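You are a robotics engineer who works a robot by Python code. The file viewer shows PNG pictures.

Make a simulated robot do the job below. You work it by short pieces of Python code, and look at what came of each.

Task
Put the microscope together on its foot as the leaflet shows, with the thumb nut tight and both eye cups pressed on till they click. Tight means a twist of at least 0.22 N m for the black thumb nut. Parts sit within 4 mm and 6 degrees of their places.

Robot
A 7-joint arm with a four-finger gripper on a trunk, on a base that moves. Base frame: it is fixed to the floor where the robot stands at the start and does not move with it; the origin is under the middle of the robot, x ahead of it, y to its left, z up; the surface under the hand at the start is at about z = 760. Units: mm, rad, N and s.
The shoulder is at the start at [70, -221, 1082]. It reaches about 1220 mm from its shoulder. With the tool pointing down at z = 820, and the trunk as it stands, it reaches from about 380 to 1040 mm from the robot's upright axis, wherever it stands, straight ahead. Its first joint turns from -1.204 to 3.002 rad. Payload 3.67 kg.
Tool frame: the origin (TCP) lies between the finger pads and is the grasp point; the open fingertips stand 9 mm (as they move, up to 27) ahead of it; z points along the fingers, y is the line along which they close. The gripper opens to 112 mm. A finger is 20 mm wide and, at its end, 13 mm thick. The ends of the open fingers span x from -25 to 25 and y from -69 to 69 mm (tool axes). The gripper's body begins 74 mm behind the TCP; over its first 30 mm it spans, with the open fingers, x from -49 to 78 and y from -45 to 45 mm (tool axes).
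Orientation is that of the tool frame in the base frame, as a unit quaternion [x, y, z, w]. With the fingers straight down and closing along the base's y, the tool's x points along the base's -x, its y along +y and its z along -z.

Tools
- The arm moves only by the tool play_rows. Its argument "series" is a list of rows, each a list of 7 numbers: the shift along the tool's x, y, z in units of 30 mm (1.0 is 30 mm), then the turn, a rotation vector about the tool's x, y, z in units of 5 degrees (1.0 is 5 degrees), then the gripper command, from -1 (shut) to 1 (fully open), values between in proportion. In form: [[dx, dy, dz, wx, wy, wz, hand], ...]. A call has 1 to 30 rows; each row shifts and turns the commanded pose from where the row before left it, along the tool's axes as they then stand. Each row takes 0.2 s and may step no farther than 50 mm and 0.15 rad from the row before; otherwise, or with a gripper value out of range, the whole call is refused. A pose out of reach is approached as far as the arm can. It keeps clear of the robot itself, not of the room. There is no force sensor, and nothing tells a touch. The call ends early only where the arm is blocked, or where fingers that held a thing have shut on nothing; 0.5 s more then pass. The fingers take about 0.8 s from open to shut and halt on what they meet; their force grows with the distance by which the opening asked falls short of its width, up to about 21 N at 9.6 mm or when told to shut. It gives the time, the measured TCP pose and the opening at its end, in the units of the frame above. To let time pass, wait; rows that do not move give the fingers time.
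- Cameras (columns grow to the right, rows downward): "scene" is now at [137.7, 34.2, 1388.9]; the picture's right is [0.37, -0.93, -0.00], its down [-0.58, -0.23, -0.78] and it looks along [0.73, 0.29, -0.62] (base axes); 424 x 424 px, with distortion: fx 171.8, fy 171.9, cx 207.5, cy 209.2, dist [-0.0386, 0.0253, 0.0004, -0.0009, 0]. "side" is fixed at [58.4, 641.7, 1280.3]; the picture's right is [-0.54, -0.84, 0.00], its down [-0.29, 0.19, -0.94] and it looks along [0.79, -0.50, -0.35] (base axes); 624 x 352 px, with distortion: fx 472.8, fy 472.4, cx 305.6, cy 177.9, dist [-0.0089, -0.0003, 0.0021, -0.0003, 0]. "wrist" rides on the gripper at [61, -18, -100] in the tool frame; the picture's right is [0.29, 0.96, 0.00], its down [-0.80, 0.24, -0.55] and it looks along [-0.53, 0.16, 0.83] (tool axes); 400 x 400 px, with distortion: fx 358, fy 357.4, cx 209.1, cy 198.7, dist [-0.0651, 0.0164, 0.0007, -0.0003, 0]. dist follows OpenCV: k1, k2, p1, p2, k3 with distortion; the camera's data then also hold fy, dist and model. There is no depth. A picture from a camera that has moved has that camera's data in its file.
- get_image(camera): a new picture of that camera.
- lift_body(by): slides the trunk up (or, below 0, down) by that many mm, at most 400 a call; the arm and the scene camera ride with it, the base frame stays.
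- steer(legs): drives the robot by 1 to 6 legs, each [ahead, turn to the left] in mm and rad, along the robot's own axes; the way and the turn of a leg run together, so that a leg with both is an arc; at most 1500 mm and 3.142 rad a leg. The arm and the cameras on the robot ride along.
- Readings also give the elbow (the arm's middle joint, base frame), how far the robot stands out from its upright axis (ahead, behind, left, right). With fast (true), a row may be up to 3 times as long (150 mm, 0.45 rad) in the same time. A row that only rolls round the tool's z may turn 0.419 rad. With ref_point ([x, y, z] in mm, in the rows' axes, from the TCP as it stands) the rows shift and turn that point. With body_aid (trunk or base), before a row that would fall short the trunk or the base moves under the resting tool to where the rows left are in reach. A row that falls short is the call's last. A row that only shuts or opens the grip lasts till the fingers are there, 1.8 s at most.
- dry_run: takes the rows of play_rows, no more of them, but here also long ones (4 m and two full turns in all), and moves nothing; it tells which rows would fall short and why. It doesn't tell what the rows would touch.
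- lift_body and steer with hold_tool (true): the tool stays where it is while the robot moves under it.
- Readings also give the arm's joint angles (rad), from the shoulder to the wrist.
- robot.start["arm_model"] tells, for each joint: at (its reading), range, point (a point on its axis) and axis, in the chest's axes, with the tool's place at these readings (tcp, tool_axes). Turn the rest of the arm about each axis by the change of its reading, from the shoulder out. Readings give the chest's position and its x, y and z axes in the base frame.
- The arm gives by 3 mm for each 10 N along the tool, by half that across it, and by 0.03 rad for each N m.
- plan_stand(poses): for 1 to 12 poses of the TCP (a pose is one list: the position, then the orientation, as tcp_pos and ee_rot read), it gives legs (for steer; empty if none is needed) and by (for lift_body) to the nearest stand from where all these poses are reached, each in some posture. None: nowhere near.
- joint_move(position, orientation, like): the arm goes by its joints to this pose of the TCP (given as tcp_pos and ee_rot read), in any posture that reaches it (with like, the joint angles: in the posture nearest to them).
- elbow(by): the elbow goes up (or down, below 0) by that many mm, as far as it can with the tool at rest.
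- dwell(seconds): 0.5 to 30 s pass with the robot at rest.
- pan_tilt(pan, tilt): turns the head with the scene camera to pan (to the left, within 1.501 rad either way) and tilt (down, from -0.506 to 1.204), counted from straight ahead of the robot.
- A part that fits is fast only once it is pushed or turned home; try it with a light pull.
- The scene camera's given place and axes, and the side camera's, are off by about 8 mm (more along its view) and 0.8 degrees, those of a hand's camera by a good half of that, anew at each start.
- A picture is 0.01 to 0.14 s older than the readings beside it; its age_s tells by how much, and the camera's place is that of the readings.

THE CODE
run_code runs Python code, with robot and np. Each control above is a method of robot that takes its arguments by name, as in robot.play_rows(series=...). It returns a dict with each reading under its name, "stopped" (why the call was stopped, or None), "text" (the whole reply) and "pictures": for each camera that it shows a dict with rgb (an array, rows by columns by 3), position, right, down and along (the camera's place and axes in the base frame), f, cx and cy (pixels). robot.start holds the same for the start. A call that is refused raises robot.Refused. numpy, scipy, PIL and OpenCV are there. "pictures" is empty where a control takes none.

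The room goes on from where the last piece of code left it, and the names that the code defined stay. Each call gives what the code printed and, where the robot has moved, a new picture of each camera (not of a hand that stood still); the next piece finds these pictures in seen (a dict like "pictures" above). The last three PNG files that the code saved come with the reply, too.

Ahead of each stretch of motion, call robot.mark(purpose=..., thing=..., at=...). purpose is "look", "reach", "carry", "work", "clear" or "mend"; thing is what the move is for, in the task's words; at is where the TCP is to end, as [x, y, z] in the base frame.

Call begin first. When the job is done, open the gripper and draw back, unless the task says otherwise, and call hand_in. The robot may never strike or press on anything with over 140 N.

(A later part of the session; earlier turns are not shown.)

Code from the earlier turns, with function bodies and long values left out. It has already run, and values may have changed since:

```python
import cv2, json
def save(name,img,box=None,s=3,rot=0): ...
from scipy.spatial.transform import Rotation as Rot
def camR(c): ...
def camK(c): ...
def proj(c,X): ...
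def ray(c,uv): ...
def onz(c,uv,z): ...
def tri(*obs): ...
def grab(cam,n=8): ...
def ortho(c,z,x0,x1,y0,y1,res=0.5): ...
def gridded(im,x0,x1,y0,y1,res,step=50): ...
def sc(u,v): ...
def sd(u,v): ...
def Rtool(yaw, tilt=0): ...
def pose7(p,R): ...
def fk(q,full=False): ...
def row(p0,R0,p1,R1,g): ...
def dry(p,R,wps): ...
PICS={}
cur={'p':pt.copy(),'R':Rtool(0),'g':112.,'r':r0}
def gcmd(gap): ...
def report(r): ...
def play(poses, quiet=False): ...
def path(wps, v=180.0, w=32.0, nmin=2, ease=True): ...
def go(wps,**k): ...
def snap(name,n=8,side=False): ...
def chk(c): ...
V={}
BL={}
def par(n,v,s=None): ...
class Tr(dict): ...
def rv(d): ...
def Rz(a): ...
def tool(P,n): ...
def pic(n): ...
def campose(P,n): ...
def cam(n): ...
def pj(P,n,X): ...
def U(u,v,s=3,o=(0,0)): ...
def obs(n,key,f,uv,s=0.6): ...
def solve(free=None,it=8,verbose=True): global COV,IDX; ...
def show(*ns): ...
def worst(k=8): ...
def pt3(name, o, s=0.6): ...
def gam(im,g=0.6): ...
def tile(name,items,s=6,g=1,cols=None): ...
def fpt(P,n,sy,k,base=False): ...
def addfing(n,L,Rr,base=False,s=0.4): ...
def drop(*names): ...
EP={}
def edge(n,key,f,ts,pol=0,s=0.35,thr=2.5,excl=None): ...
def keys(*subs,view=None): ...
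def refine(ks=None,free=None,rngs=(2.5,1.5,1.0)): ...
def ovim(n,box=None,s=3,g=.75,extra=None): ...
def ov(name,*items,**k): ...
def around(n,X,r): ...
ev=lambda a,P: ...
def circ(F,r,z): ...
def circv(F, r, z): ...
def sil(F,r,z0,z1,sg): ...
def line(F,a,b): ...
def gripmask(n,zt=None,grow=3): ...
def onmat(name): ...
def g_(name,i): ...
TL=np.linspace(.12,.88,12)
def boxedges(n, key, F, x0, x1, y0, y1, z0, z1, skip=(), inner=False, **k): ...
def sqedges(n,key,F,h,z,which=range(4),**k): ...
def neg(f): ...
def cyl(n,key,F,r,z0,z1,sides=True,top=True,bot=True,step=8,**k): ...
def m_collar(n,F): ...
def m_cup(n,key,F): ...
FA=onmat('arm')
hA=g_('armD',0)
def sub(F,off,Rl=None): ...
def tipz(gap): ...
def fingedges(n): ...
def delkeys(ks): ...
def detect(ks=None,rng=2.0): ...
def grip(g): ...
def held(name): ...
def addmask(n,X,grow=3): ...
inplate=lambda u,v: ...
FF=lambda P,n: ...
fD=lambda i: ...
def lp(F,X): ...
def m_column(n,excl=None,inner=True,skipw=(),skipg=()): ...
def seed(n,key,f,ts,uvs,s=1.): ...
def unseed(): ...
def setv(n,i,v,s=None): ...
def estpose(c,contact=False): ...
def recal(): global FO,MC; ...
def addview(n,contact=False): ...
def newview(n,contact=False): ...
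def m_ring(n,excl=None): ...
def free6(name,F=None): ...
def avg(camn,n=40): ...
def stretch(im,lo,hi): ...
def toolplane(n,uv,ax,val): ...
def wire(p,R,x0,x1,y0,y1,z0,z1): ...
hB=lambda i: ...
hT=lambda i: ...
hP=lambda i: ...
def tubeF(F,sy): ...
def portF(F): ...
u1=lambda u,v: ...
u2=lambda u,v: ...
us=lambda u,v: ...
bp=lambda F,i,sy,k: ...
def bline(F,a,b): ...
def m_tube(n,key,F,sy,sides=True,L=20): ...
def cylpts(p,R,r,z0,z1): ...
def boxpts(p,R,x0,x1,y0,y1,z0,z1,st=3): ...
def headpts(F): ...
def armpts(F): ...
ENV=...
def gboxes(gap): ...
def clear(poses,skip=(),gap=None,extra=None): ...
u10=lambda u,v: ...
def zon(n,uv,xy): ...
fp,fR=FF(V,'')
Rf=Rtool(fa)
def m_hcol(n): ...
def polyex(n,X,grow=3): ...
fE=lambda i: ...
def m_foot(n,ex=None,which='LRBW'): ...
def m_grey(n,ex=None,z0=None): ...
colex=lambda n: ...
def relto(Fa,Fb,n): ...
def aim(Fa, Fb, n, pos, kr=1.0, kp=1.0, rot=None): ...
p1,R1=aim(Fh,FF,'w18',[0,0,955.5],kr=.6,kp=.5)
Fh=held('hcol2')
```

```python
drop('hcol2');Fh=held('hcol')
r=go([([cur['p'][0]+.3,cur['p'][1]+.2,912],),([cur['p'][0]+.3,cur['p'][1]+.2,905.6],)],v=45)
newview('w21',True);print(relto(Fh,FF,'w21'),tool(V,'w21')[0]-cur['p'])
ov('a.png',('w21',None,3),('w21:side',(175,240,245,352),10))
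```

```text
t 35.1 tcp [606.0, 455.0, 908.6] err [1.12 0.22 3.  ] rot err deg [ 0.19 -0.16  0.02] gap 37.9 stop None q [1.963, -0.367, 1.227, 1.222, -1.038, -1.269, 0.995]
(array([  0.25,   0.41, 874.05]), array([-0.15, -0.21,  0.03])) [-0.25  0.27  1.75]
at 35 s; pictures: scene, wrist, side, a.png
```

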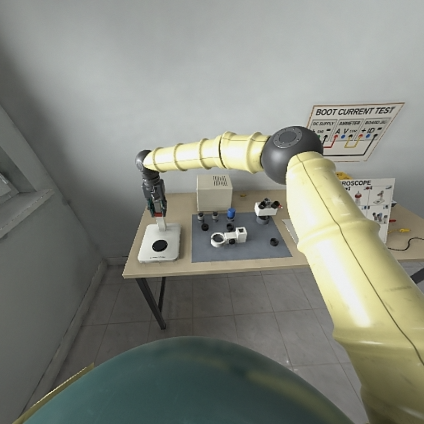

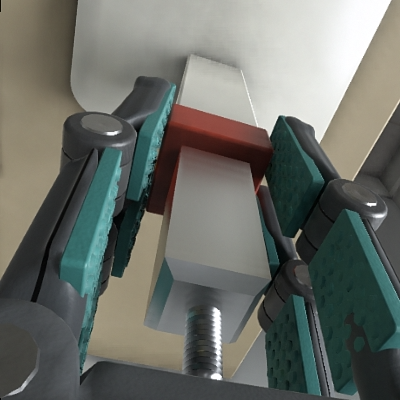

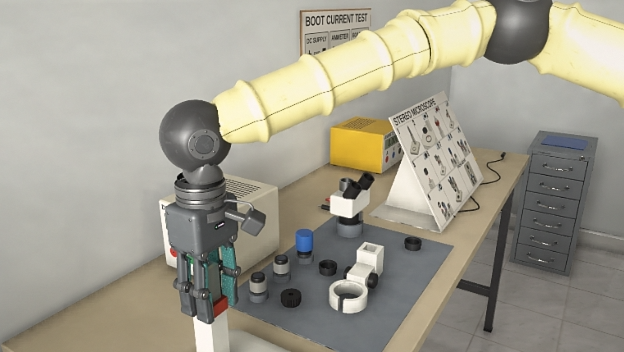

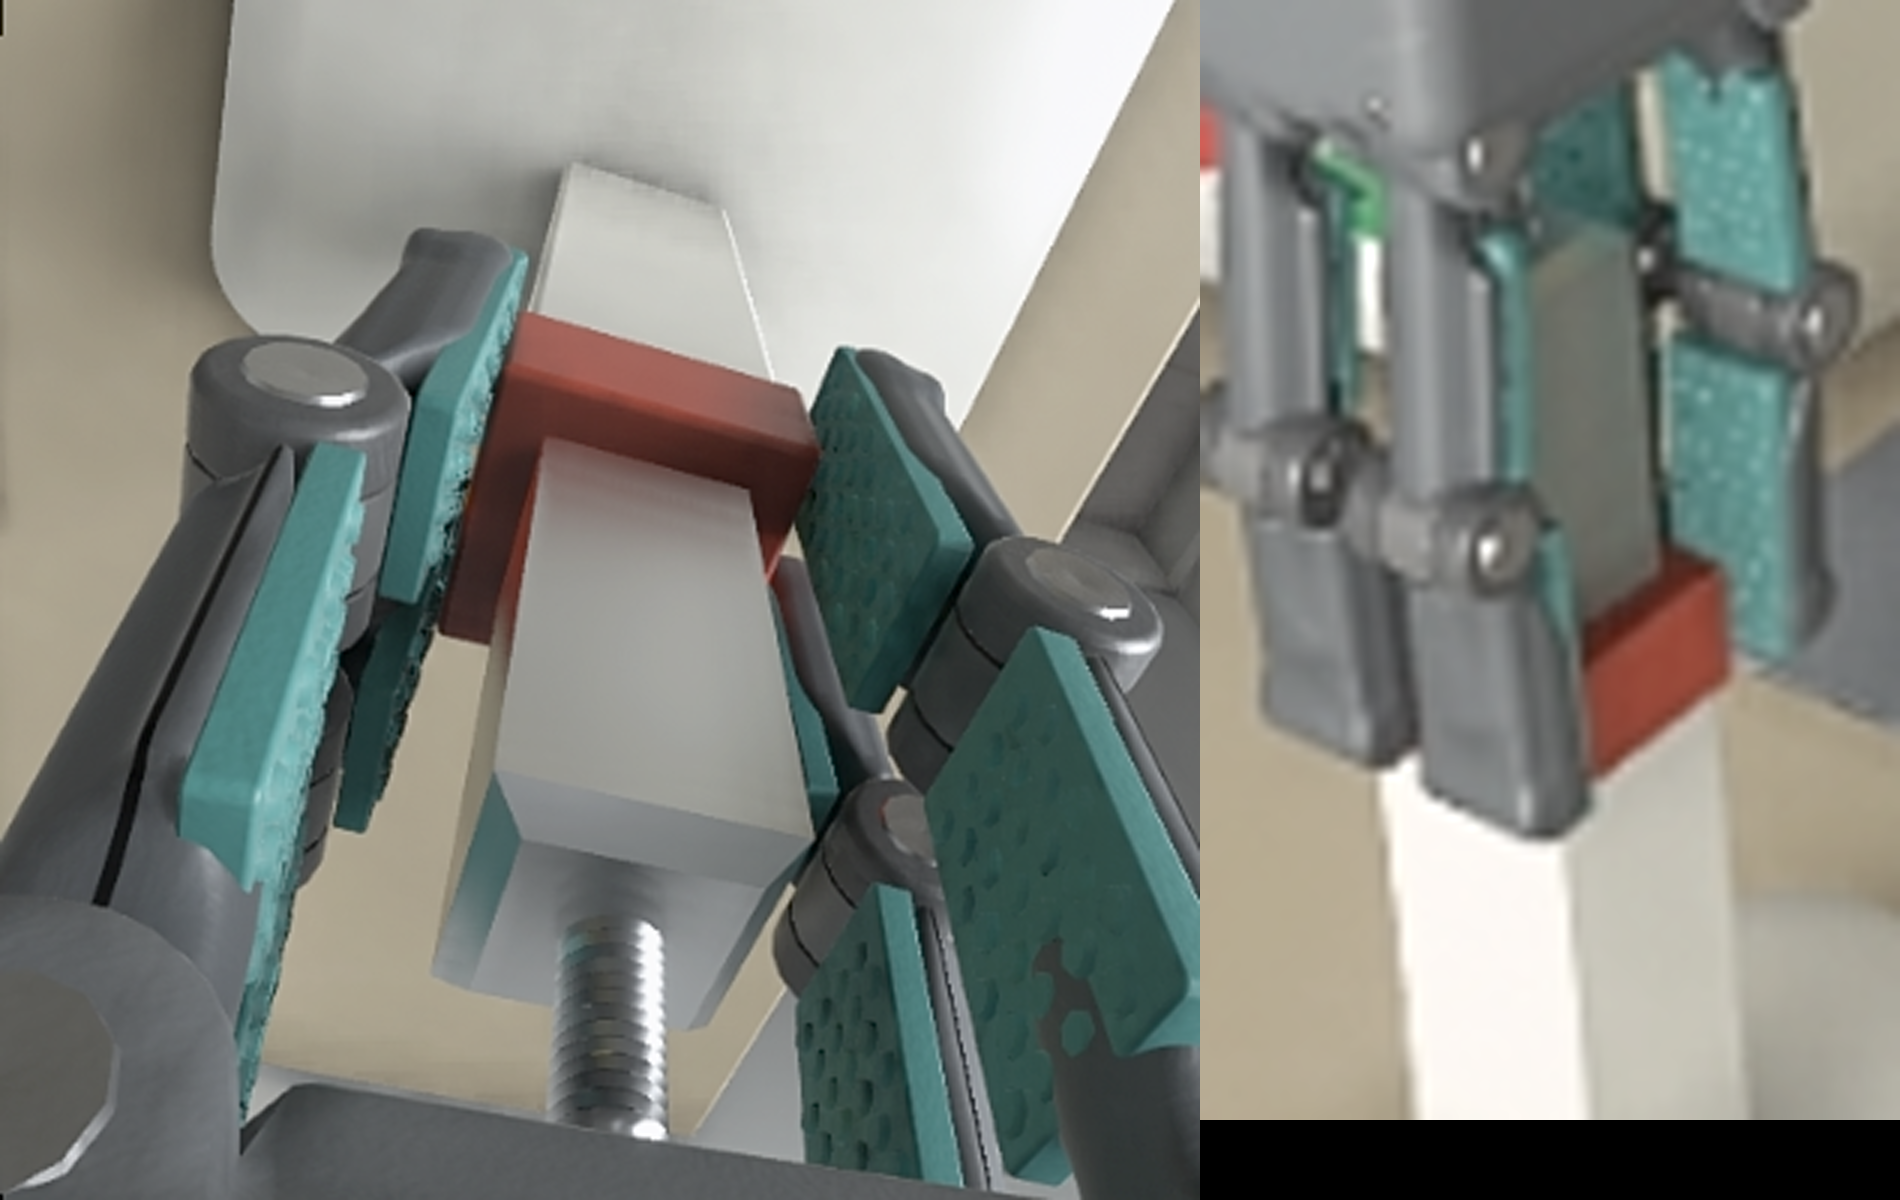

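```python
h=fD(7)
for nm,a,b in [('a',(-1,-1),(-1,1)),('b',(-1,-1),(1,-1))]:
    edge('w21','cgT'+nm,line(FF,lambda P,a=a:[a[0]*h(P),a[1]*h(P),P['footD'][8]],lambda P,b=b:[b[0]*h(P),b[1]*h(P),P['footD'][8]]),TL)
for a in ((-1,-1),(-1,1)):
    edge('w21','cgV%d%d'%a,line(FF,lambda P,a=a:[a[0]*P['footD'][7],a[1]*P['footD'][7],895],lambda P,a=a:[a[0]*P['footD'][7],a[1]*P['footD'][7],947]),TL)
for nm,a,b in [('a',(-1,-1),(-1,1)),('b',(-1,-1),(1,-1))]:
    edge('w21','cgT'+nm,line(FF,lambda P,a=a:[a[0]*P['footD'][7],a[1]*P['footD'][7],P['footD'][8]],lambda P,b=b:[b[0]*P['footD'][7],b[1]*P['footD'][7],P['footD'][8]]),TL)
par('footE',[85,42,-16,16,-2],[3,3,1,3,1.5])
for n in ['w18','w19','w21']:
    m_foot(n)
for n in ['w10','w11']: m_foot(n,which='R')
m_foot('w10',which='L');delkeys(keys('ftL',view='w10'))
refine(keys(view='w21')+keys('ft'),rngs=(4,2,1));show('foot','footD','footE','mount','zm','arm','armD');worst();print(relto(Fh,FF,'w21'))
ax,ay,aa=V['arm'];Ra=Rtool(aa-180);pa=np.array([ax,ay,811])+Rz(aa)@[4,0,0]
ENV['col']=boxpts(*FF(V,''),-19,19,-19,19,873.5,893.5)
cur['g']=52
wp=[(cur['p']+[0,0,70],None,52),(cur['p']+[2,-8,108],None,54),([640,340,1000],Rtool(0),56),(pa+[-8,30,120],Rtool(-50),58),(pa+[0,0,56],Ra,58)]
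ps=path(wp,w=38);cur['g']=26;print(len(ps),clear(ps))
print(dry(cur['p'],cur['R'],[(p,R) for p,R,g in ps]+[(pa,Ra),(pa+[0,0,100],Ra),([604,454,1040],Rf),([604,454,940],Rf)]))
```

```text
rms 0.504 n 3484 it 3
foot [606.91 455.44  25.28] +- [0.24 0.21 0.06]
footD [776.79 104.99  28.61  33.8    2.8   16.   873.51  12.03 947.58   4.   968.38] +- [0.6  0.27 0.09 0.09 0.3  3.   0.46 0.03 0.46 2.   0.45]
footE [ 84.92  42.   -16.49  16.    -0.19] +- [0.21 3.   0.16 3.   0.69]
mount [0.26 0.75 4.03 0.38 0.06 0.3 ] +- [0.2  0.08 0.41 0.02 0.04 0.02]
zm [761.89] +- [0.45]
arm [695.34  87.66 118.69] +- [0.14 0.22 0.06]
armD [ 20.7   59.2   12.13 105.02  34.84  27.38  24.89  18.    38.    72.  ] +- [0.03 0.11 0.03 0.26 0.08 0.13 0.28 5.   5.   5.  ]
[(2.1, ('w3', ('f', -1, 2, True))), (2.1, ('w3', ('f', 1, 0, True))), (1.8, ('w2', 'hdbt')), (1.8, ('w1', ('f', 1, 2, False))), (1.6, ('w3', ('f', -1, 0, True))), (1.5, ('w6', 'army1z1')), (1.4, ('w3', ('f', 1, 2, True))), (1.4, ('w10', 'txtT'))]
(array([ -0.4 ,  -0.16, 874.43]), array([-0.2 , -0.2 ,  0.04]))
16 {'arm': (21.8, 15, 6), 'col': (6.5, 0, 6), 'column': (13.4, 0, 6)}
every row is in reach
at 35 s; pictures: scene, wrist, side
```

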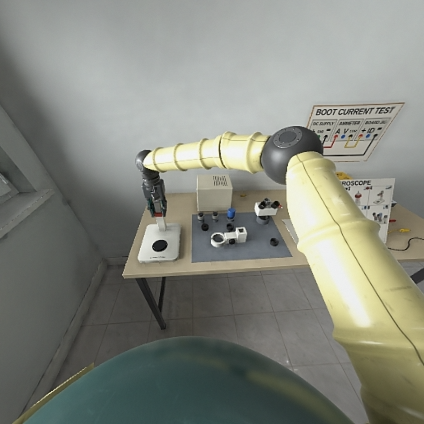

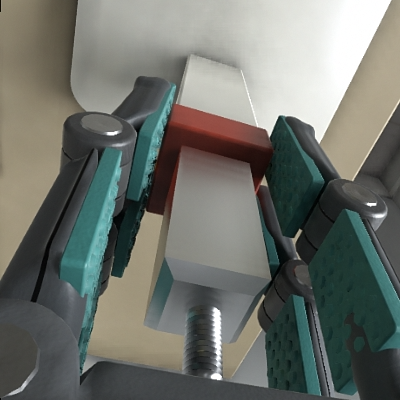

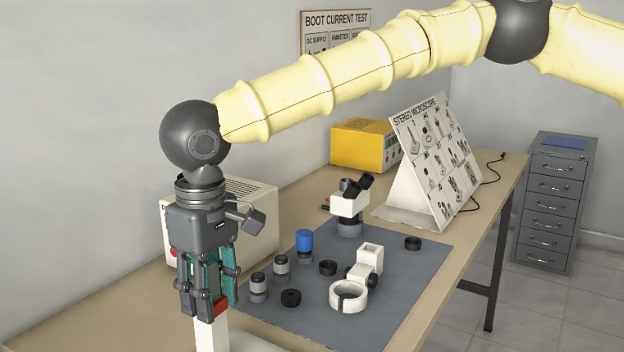

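```python
robot.mark(purpose='clear',thing='red collar',at=[607,447,1013])
r=grip(52)
robot.mark(purpose='reach',thing='white focus arm',at=[float(x) for x in pa])
r=play(ps)
newview('w22');fingedges('w22')
par('arm2',V['arm'])
def m_arm(n,F,key='arm'):
    boxedges(n,key,F,neg(hA),hA,neg(hA),hA,0,g_('armD',1),skip=('x1','z0'));sqedges(n,key+'H',F,g_('armD',2),g_('armD',1))
m_arm('w22',onmat('arm2'))
refine(keys(view='w22'),['arm2','v_w22','f_w22'],rngs=(5,2.5,1));show('arm2','arm');print(tool(V,'w22')[0]-cur['p'])
ov('a.png','w22');tile('b.png',[(PICS['w22']['side']['rgb'],(175,240,245,352))],9,.8)
```

```text
t 35.8 tcp [606.1, 455.4, 908.3] err [1.22 0.62 2.7 ] rot err deg [ 0.16 -0.05  0.02] gap 52.2 stop None q [1.963, -0.367, 1.225, 1.22, -1.038, -1.269, 0.995]
t 39.4 tcp [693.9, 91.9, 868.6] err [0.48 0.74 1.6 ] rot err deg [-0.35  0.08 -0.03] gap 58.4 stop None q [2.168, 0.14, 0.841, 1.747, -0.967, -0.953, 2.25]
rms 0.733 n 119 it 3
arm2 [694.93  87.45 118.75] +- [0.38 0.38 0.16]
arm [695.34  87.66 118.69] +- 
[0.31 1.06 0.77]
at 39 s; pictures: scene, wrist, side, a.png, b.png
```

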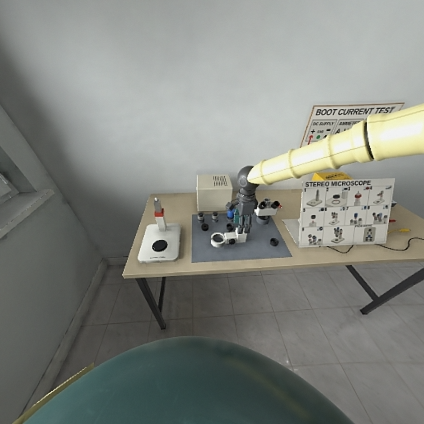

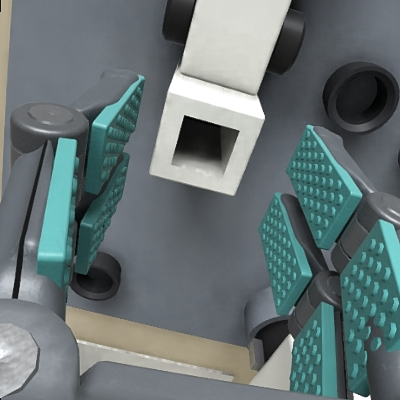

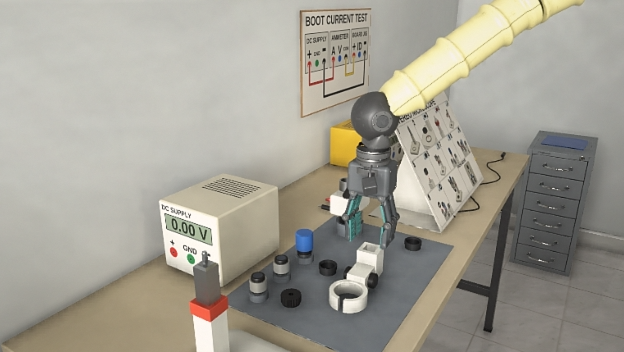

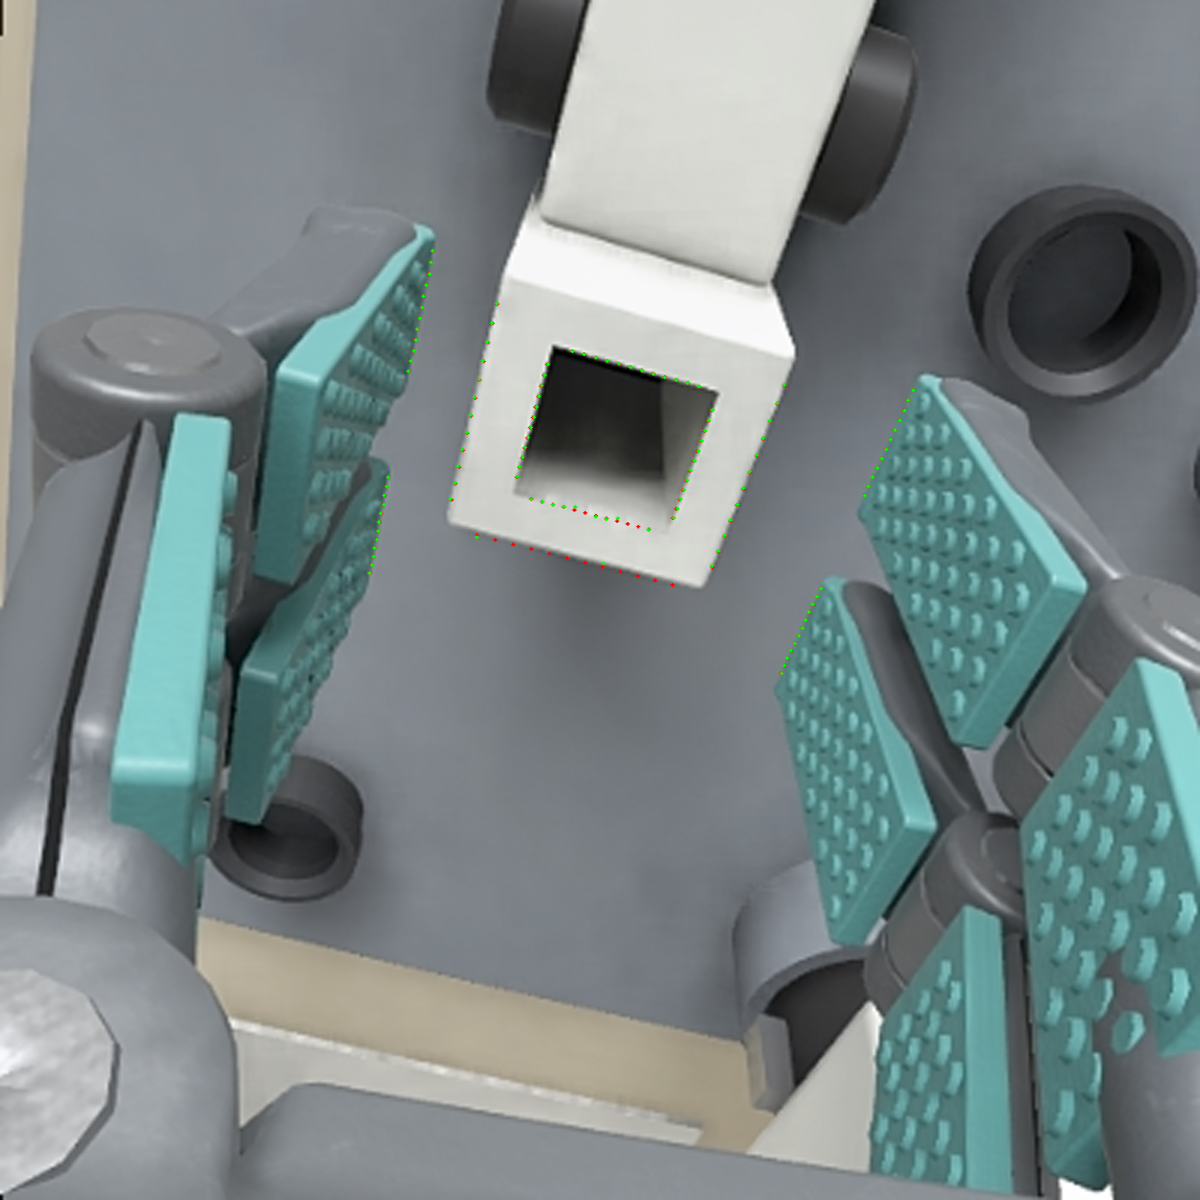

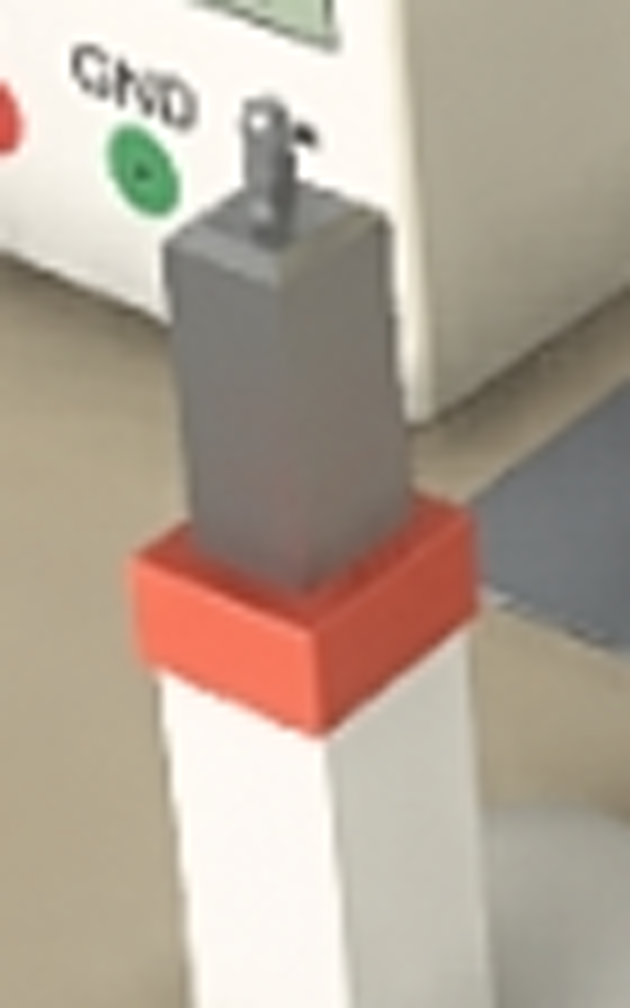

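```python
drop('arm2');m_arm('w22',FA);delkeys(keys('armx0z1',view='w22'));m_cup('w22','cup2',onmat('cup2'));m_cup('w22','cup1',onmat('cup1'))
par('colF',[0,0,873.5,0,0,0],[.3,.3,5,.5,.5,1]);m_collar('w22:side',free6('colF',FF));delkeys(keys('colH',view='w22:side'))
refine(keys(view='w22')+keys(view='w22:side'),rngs=(2,1));show('colF','arm','mount')
ax,ay,aa=V['arm'];pa=np.array([ax,ay,810.5])+Rz(aa)@[4,0,0]
r=go([(pa,None,54)],v=75)
newview('w23');par('arm2',V['arm']);m_arm('w23',onmat('arm2'))
refine(keys(view='w23'),['arm2','v_w23'],rngs=(4,2,1));show('arm2','arm');p,R=tool(V,'w23');rel=R.T@(onmat('arm2')(V,'')[0]-p);print(p-cur['p'],rel)
nk=sum(len(EP[k]) for k in keys('arm',view='w23') if k in EP);print(nk)
ov('a.png','w23')
if abs(rel[1])<2 and nk>45:
    r=grip(28);newview('w24');save('b.png',gam(PICS['w24']['rgb'],1))
```

```text
rms 0.508 n 3739 it 3
colF [  0.24   0.16 873.81  -0.05   0.19   0.14] +- [0.23 0.23 0.5  0.43 0.43 0.64]
arm [695.26  87.6  118.7 ] +- [0.13 0.17 0.05]
mount [0.27 0.71 4.02 0.37 0.07 0.29] +- [0.17 0.08 0.4  0.02 0.03 0.02]
t 40.8 tcp [694.6, 90.7, 811.6] err [ 1.26 -0.41  1.1 ] rot err deg [-0.35  0.08 -0.03] gap 55.0 stop None q [2.112, 0.106, 0.791, 1.742, -1.011, -0.878, 2.274]
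rms 1.027 n 70 it 3
arm2 [695.05  87.66 118.52] +- [0.38 0.38 0.14]
arm [695.26  87.6  118.7 ] +- 
[1.16 0.34 0.3 ] [-3.42 -1.17 48.9 ]
70
t 41.3 tcp [694.6, 90.4, 811.3] err [ 1.26 -0.71  0.8 ] rot err deg [-0.35  0.08  0.13] gap 41.9 stop None q [2.11, 0.108, 0.791, 1.742, -1.011, -0.878, 2.271]
at 41 s; pictures: scene, wrist, side, a.png, b.png
```

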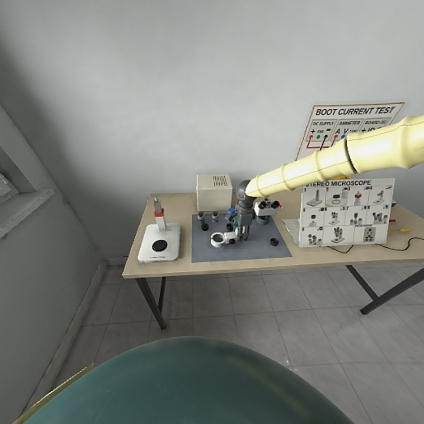

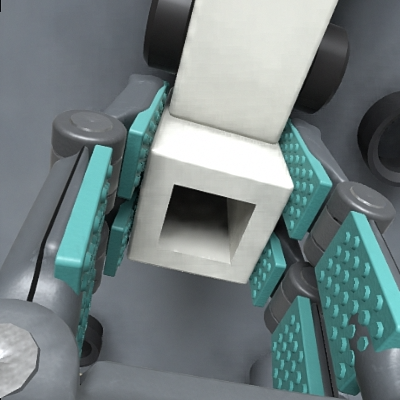

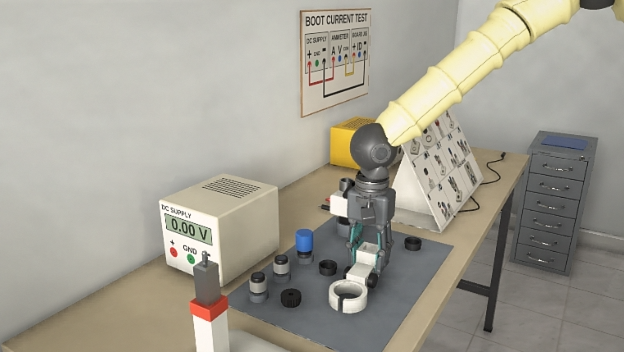

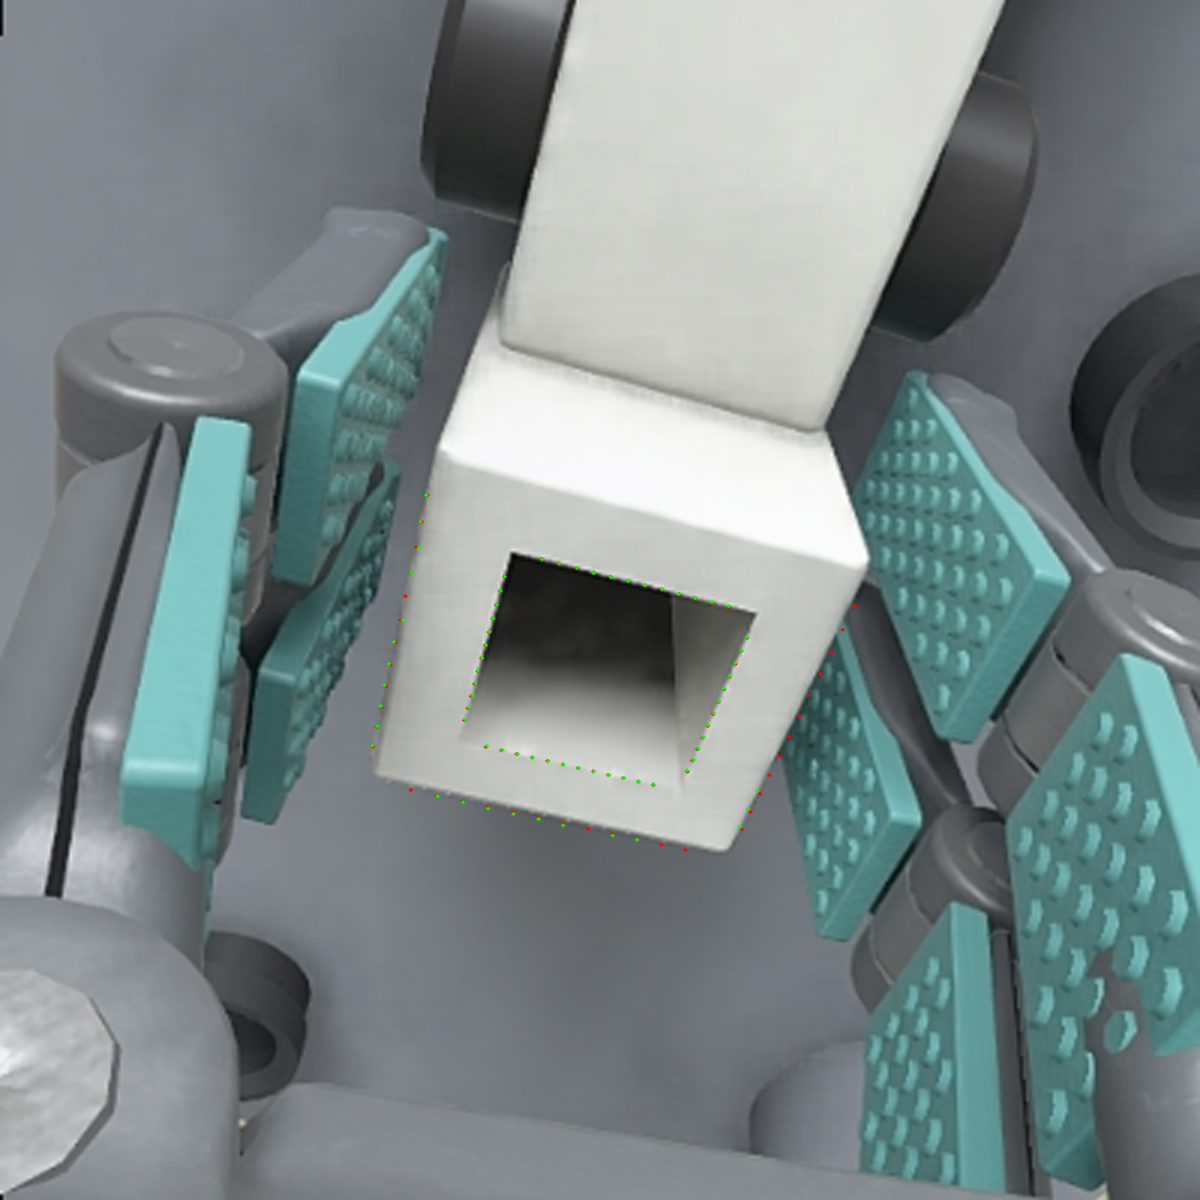

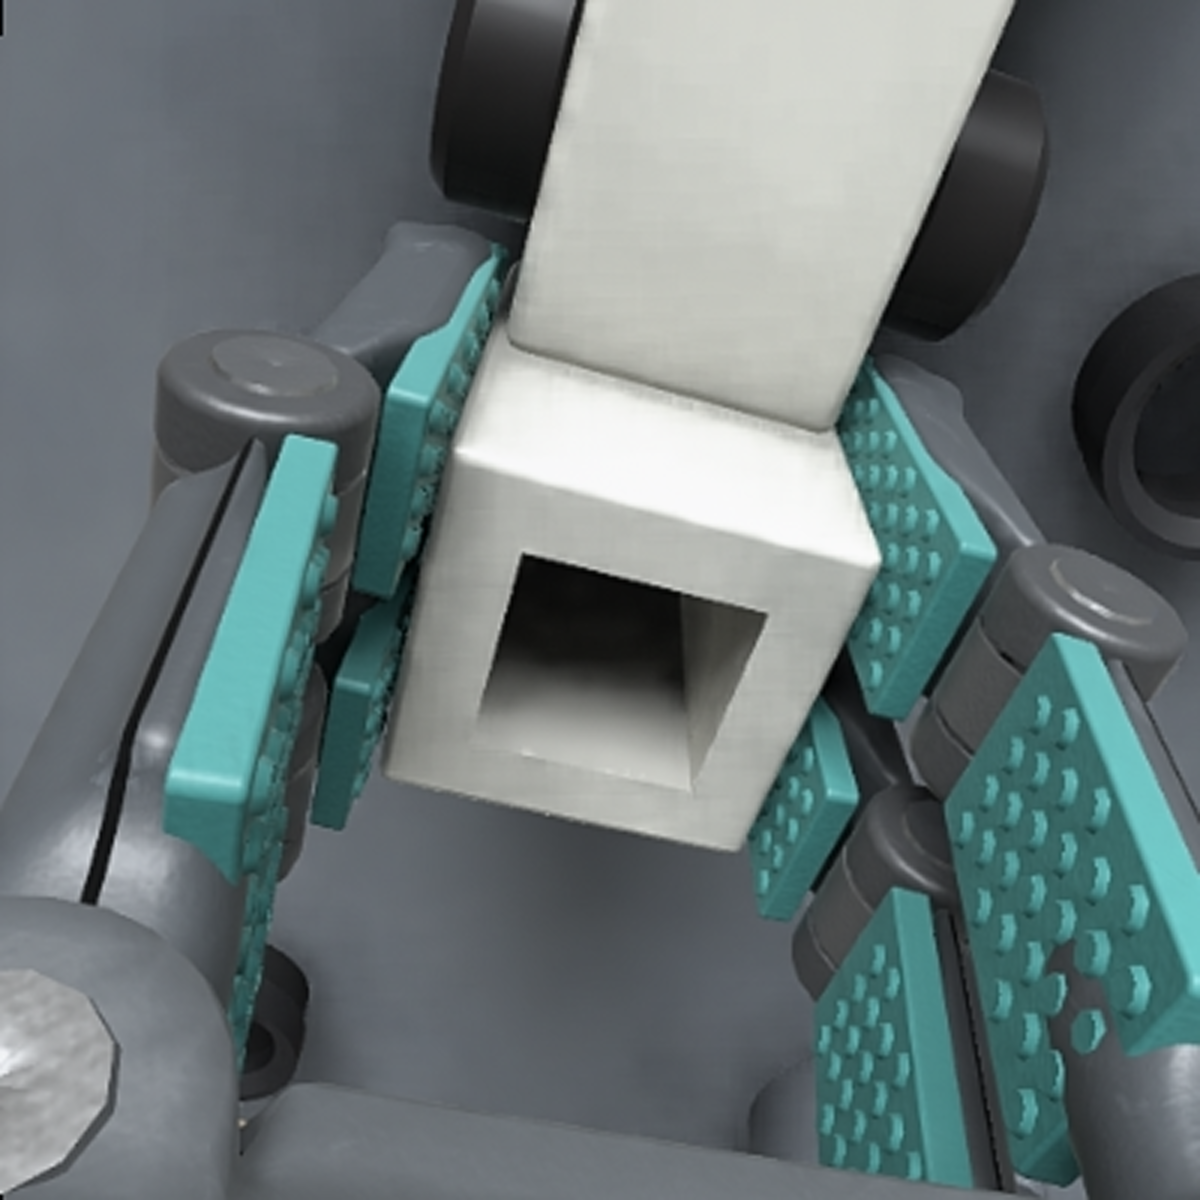

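```python
drop('arm2')
fa=V['foot'][2];Rf=Rtool(fa);tg=np.array([*V['foot'][:2],0])-Rf@[-3.6,0,0]
wp=[(cur['p']+[-1,2,50],),([675,160,975],Rtool(-40)),([630,330,1040],Rtool(5)),(tg+[2,-12,1042],Rf),(tg+[0,0,1030],)]
ps=path(wp,v=160);print(len(ps),clear(ps,skip=('arm',),gap=42,extra=[(-25,70,-32,32,-11,49),(66,138,-35,35,24,49)]))
robot.mark(purpose='carry',thing='white focus arm',at=[float(tg[0]),float(tg[1]),943])
r=play(ps)
newview('w25');save('a.png',gam(PICS['w25']['rgb'],1));tile('b.png',[(PICS['w25']['side']['rgb'],(165,180,315,330))],8,1.2)
```

```text
18 {'nut': (39.9, 0, 17), 'cup2': (27.6, 0, 16), 'column': (11.0, 17, 16)}
t 45.5 tcp [603.1, 455.8, 1031.1] err [-0.58  1.89  1.1 ] rot err deg [ 0.14 -0.09  0.25] gap 41.9 stop None q [2.077, -0.347, 1.335, 1.159, -0.965, -1.417, 0.956]
at 45 s; pictures: scene, wrist, side, a.png, b.png
```

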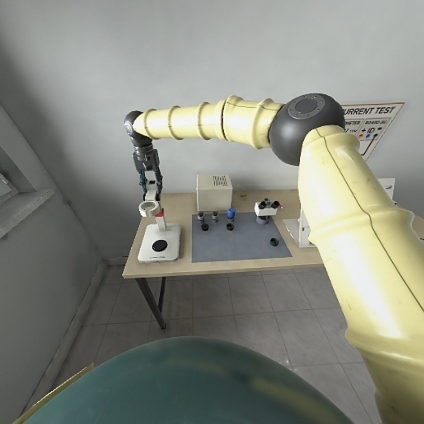

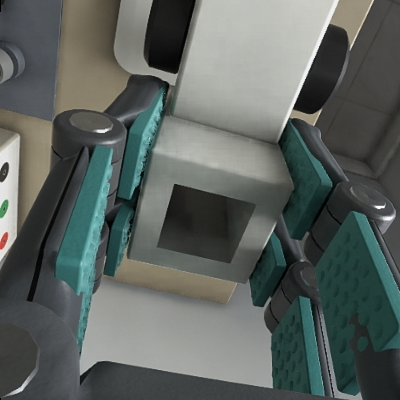

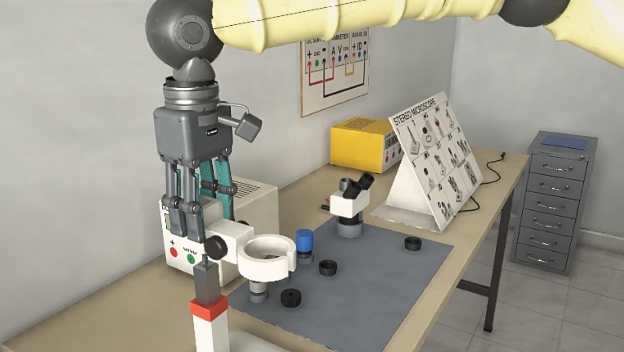

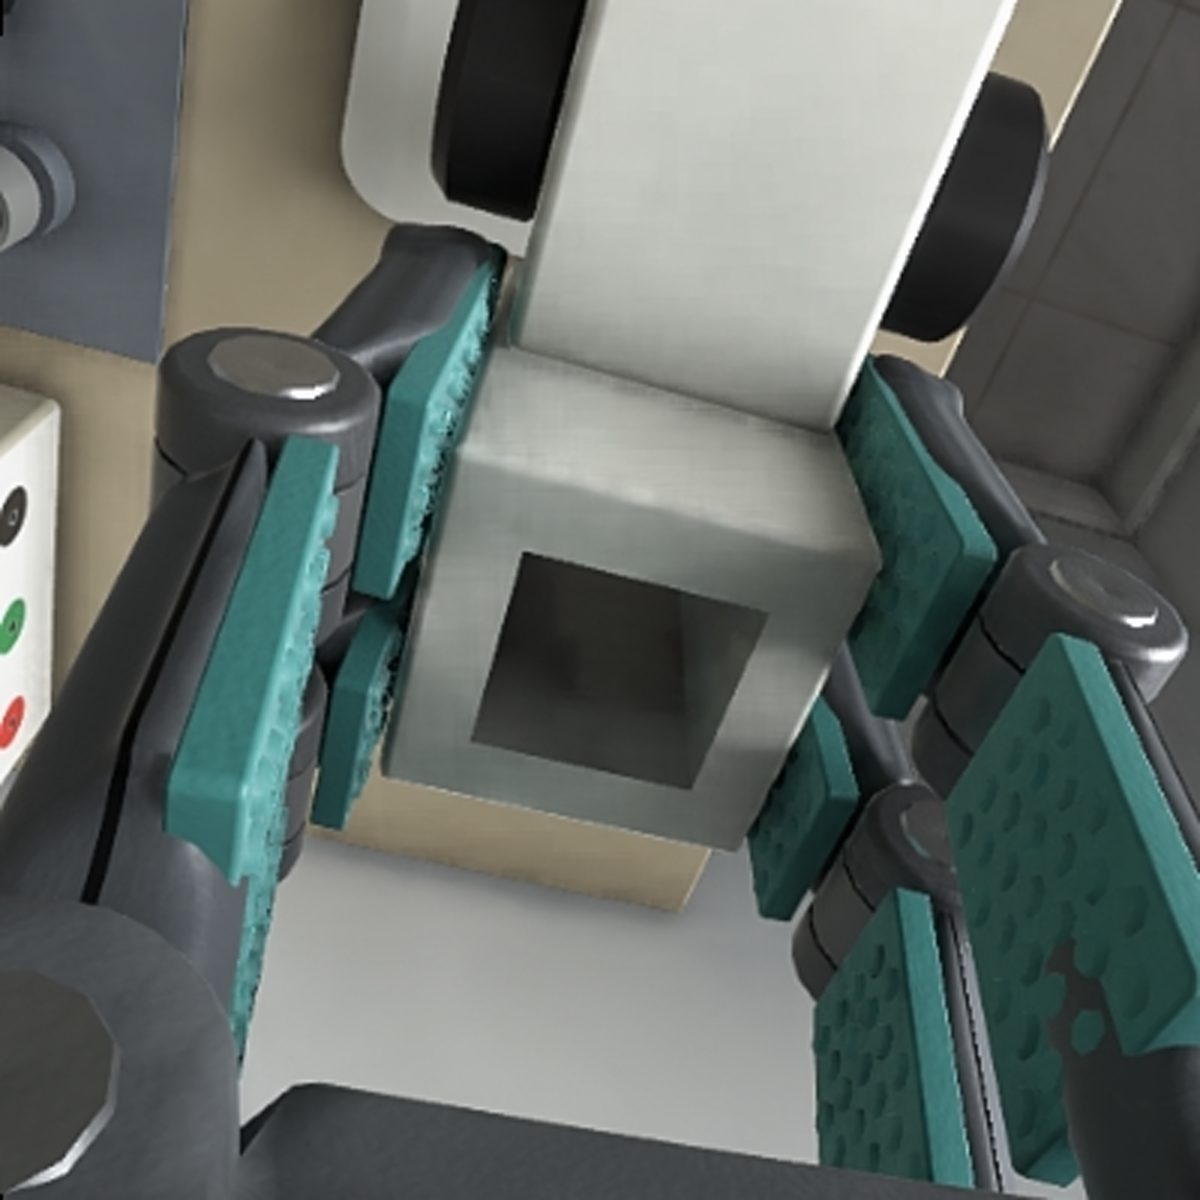

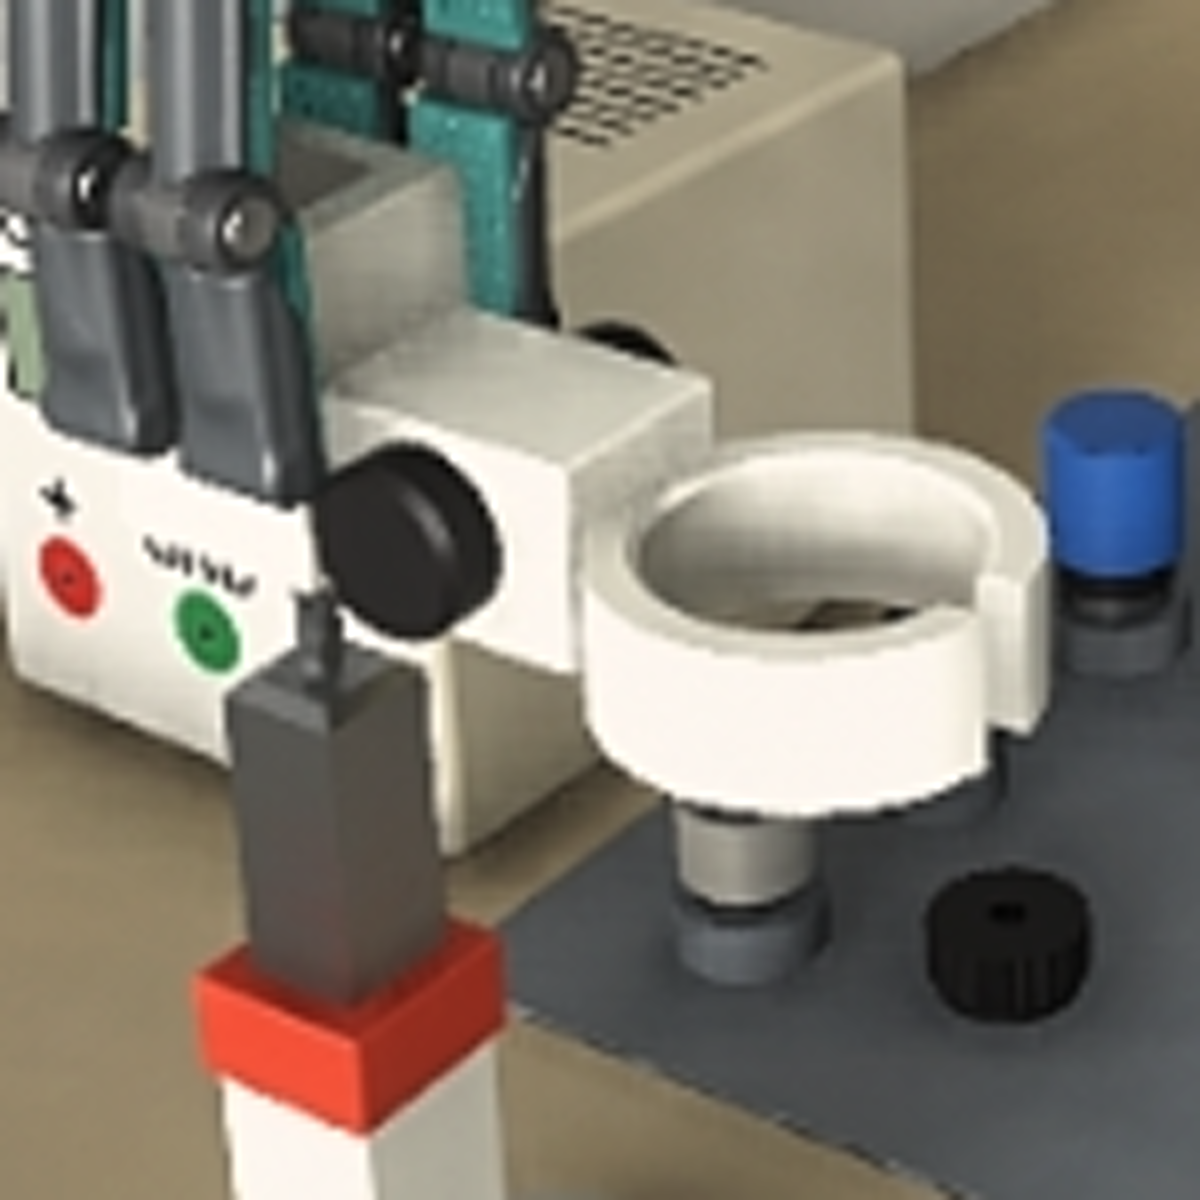

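```python
show('matBL','matFL','matFR','matBR')
c0=(V['matBL']+V['matFR'])/2;par('mat',[c0[0],c0[1],25.2]);par('matD',[150,220,-.5],[10,10,1])
FM=onmat('mat');mc=lambda sx,sy:(lambda P:[sx*P['matD'][0],sy*P['matD'][1],P['matD'][2]])
for nm,a in (('matBL',(1,1)),('matFL',(-1,1)),('matFR',(-1,-1))): BL[('x','seed'+nm)]=lambda P,nm=nm,a=a:(lp(FM,mc(*a))(P,'')-P[nm])[:2]
solve(['mat','matD']);unseed();show('mat','matD')
T100=np.linspace(.01,.99,120)
def m_mat(n,which,ex=None):
    for k,(a,b) in {'L':((1,1),(-1,1)),'R':((1,-1),(-1,-1)),'F':((-1,1),(-1,-1)),'B':((1,1),(1,-1))}.items():
        if k in which:
            f=line(FM,mc(*a),mc(*b));uv=pj(V,n,f(V,n,T100));p,R=campose(V,n);Xc=(f(V,n,T100)-p)@R
            ok=(abs(Xc[:,0]/Xc[:,2])<.7)&(abs(Xc[:,1]/Xc[:,2])<.7)&(Xc[:,2]>0)
            if ok.sum()>2: edge(n,'mat'+k+'e',f,T100[ok],excl=ex,thr=8,s=.45)
for n in ['w18','w19','w20','w25','w9']: m_mat(n,'LB',inplate if n=='w9' else None)
m_mat('w1','FR');m_mat('w2','FR');m_mat('w3','F');m_mat('w22','FR',lambda u,v:u>240);m_mat('w15','B');m_mat('w0','FR');m_mat('w10','L')
def heldr(name,yaw):
    f=held(name);return lambda P,n:(lambda p,R:(p,R@Rz(yaw)))(*f(P,n))
par('harm',[-3.5,0,48.9,0,0,0],[.7,.7,.5,.3,.4,.5]);Fh=heldr('harm',180)
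def m_armring(n,F,ex=None):
    G=sub(F,lambda P:[P['armD'][3],0,0])
    edge(n,'aRb',circv(G,g_('armD',4),0),np.r_[-72:35:6],excl=ex);edge(n,'aRt',circv(G,g_('armD',4),g_('armD',6)),np.r_[105:200:6],excl=ex)
sqedges('w25','harmH',Fh,g_('armD',2),g_('armD',1));m_armring('w25:side',Fh);m_foot('w25',which='R')
refine(keys('mat','harm','aR')+keys(view='w25'),rngs=(3,2,1));show('harm','mat','matD','foot','v_w25','zm');worst()
FFa=sub(FF,[0,0,0],Rz(180))
print(relto(Fh,FFa,'w25'),tool(V,'w25')[0]-cur['p'])
ov('a.png',('w25',None,2),('w25:side',(190,200,310,320),7))
```

```text
matBL [770.73 374.58 767.29] +- 
matFL [496.72 246.2  762.98] +- 
matFR [ 683.1  -149.45  761.  ] +- 
matBR [957.01 -19.91 768.06] +- 
rms 0.153 n 6 it 2
mat [726.8  112.63  25.18] +- [0.64 0.69 0.15]
matD [151.22 218.57  -0.5 ] +- [0.68 0.64 1.  ]
rms 0.477 n 4590 it 3
harm [-3.39 -0.27 48.96  0.04 -0.21  0.11] +- [0.29 0.21 0.33 0.2  0.17 0.18]
mat [726.07 112.86  25.21] +- [0.25 0.17 0.04]
matD [151.22 219.66  -1.36] +- [0.23 0.11 0.17]
foot [606.77 455.41  25.27] +- [0.21 0.18 0.05]
v_w25 [-0.26  0.02 -0.18 -0.01 -0.01 -0.01] +- [0.3  0.25 0.31 0.05 0.06 0.06]
zm [761.79] +- [0.35]
[(2.2, ('w3', ('f', 1, 0, True))), (2.1, ('w3', ('f', -1, 2, True))), (1.8, ('w6', 'army1z1')), (1.8, ('w1', ('f', 1, 2, False))), (1.8, ('w2', 'hdbt')), (1.7, ('w3', ('f', -1, 0, True))), (1.5, ('w3', ('f', 1, 2, True))), (1.4, ('w10', 'txtT'))]
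(array([  0.6 ,  -1.25, 981.58]), array([-0.  ,  0.3 ,  0.11])) [-1.22  1.1   0.53]
at 45 s; pictures: a.png
```

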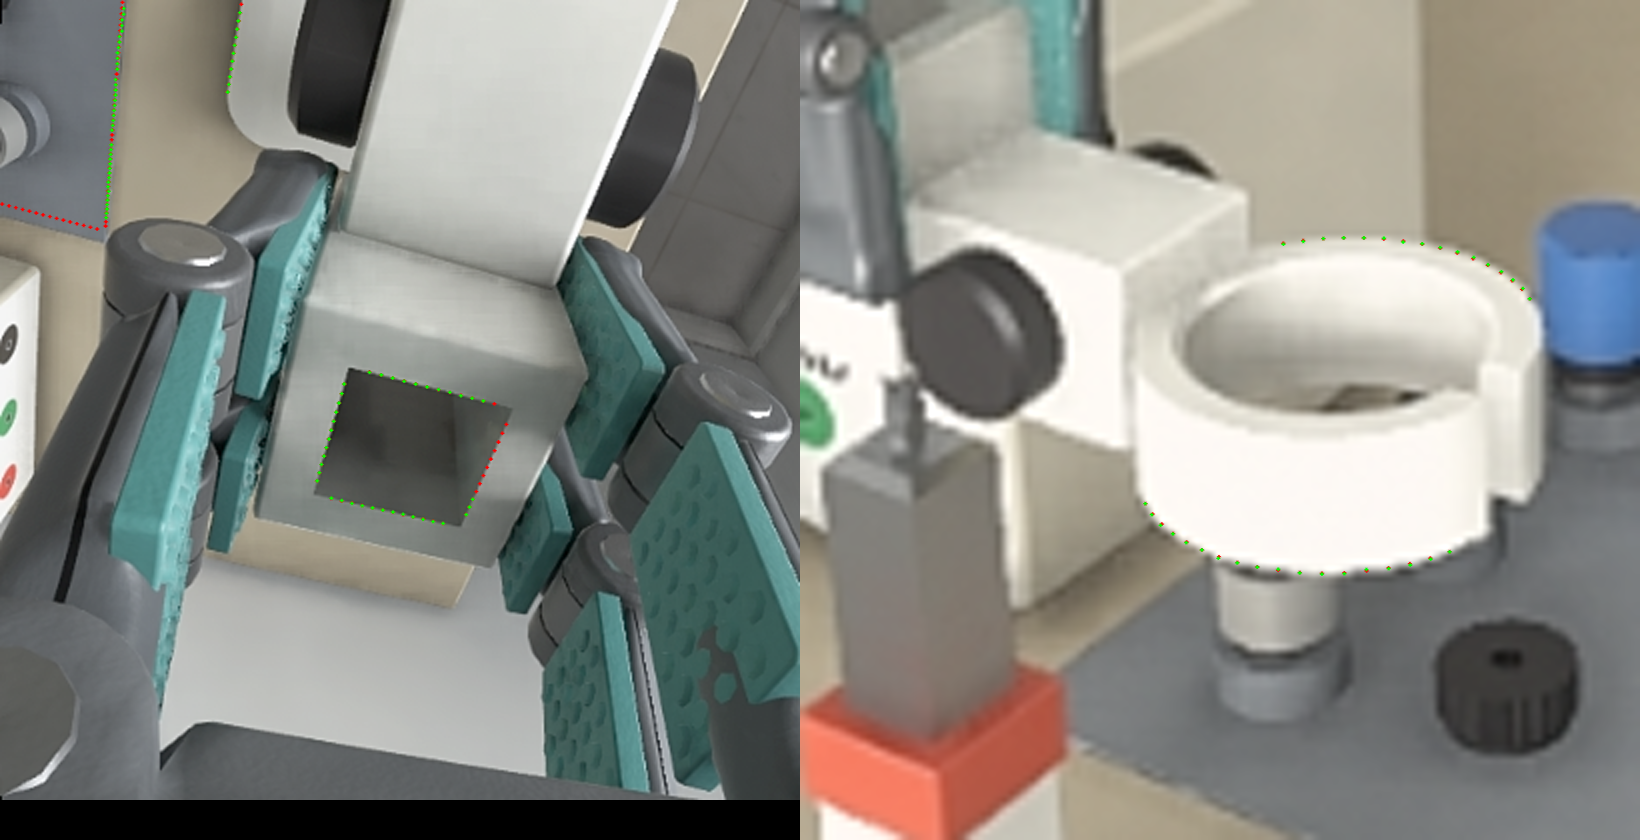

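```python
refine(keys('matB'),rngs=(6,3,1));show('mat','matD');print(relto(Fh,FFa,'w25'))
p1,R1=aim(Fh,FFa,'w25',[0,0,953],kr=.6,kp=.3);print(p1)
r=go([(p1+[0,0,14],R1),(p1,)],v=45)
newview('w26');sqedges('w26','harmH',Fh,g_('armD',2),g_('armD',1));m_armring('w26:side',Fh);m_foot('w26',which='R');m_mat('w26','LB')
refine(keys(view='w26')+keys(view='w26:side'),rngs=(3,2,1));show('harm','v_w26')
print(relto(Fh,FFa,'w26'),tool(V,'w26')[0]-cur['p'])
ov('a.png',('w26',None,2),('w26:side',(190,200,310,320),7))
```

```text
rms 0.477 n 4590 it 1
mat [726.06 112.85  25.21] +- [0.25 0.17 0.04]
matD [151.21 219.66  -1.36] +- [0.23 0.11 0.17]
(array([  0.6 ,  -1.25, 981.58]), array([-0.  ,  0.3 ,  0.11]))
[ 604.04  453.87 1001.81]
t 47.0 tcp [601.8, 454.0, 1002.8] err [-2.24  0.13  0.99] rot err deg [-0.08  0.04  0.21] gap 41.9 stop None q [2.058, -0.351, 1.304, 1.178, -0.969, -1.381, 0.962]
rms 0.474 n 4718 it 1
harm [-3.35 -0.24 48.97  0.01 -0.17  0.11] +- [0.25 0.19 0.32 0.18 0.14 0.14]
v_w26 [-0.16  0.39 -0.17  0.03  0.02 -0.  ] +- [0.28 0.23 0.26 0.05 0.05 0.05]
(array([  1.3 ,  -0.63, 953.6 ]), array([ 0.02, -0.03,  0.11])) [-1.69  0.36  0.78]
at 47 s; pictures: scene, wrist, side, a.png
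```

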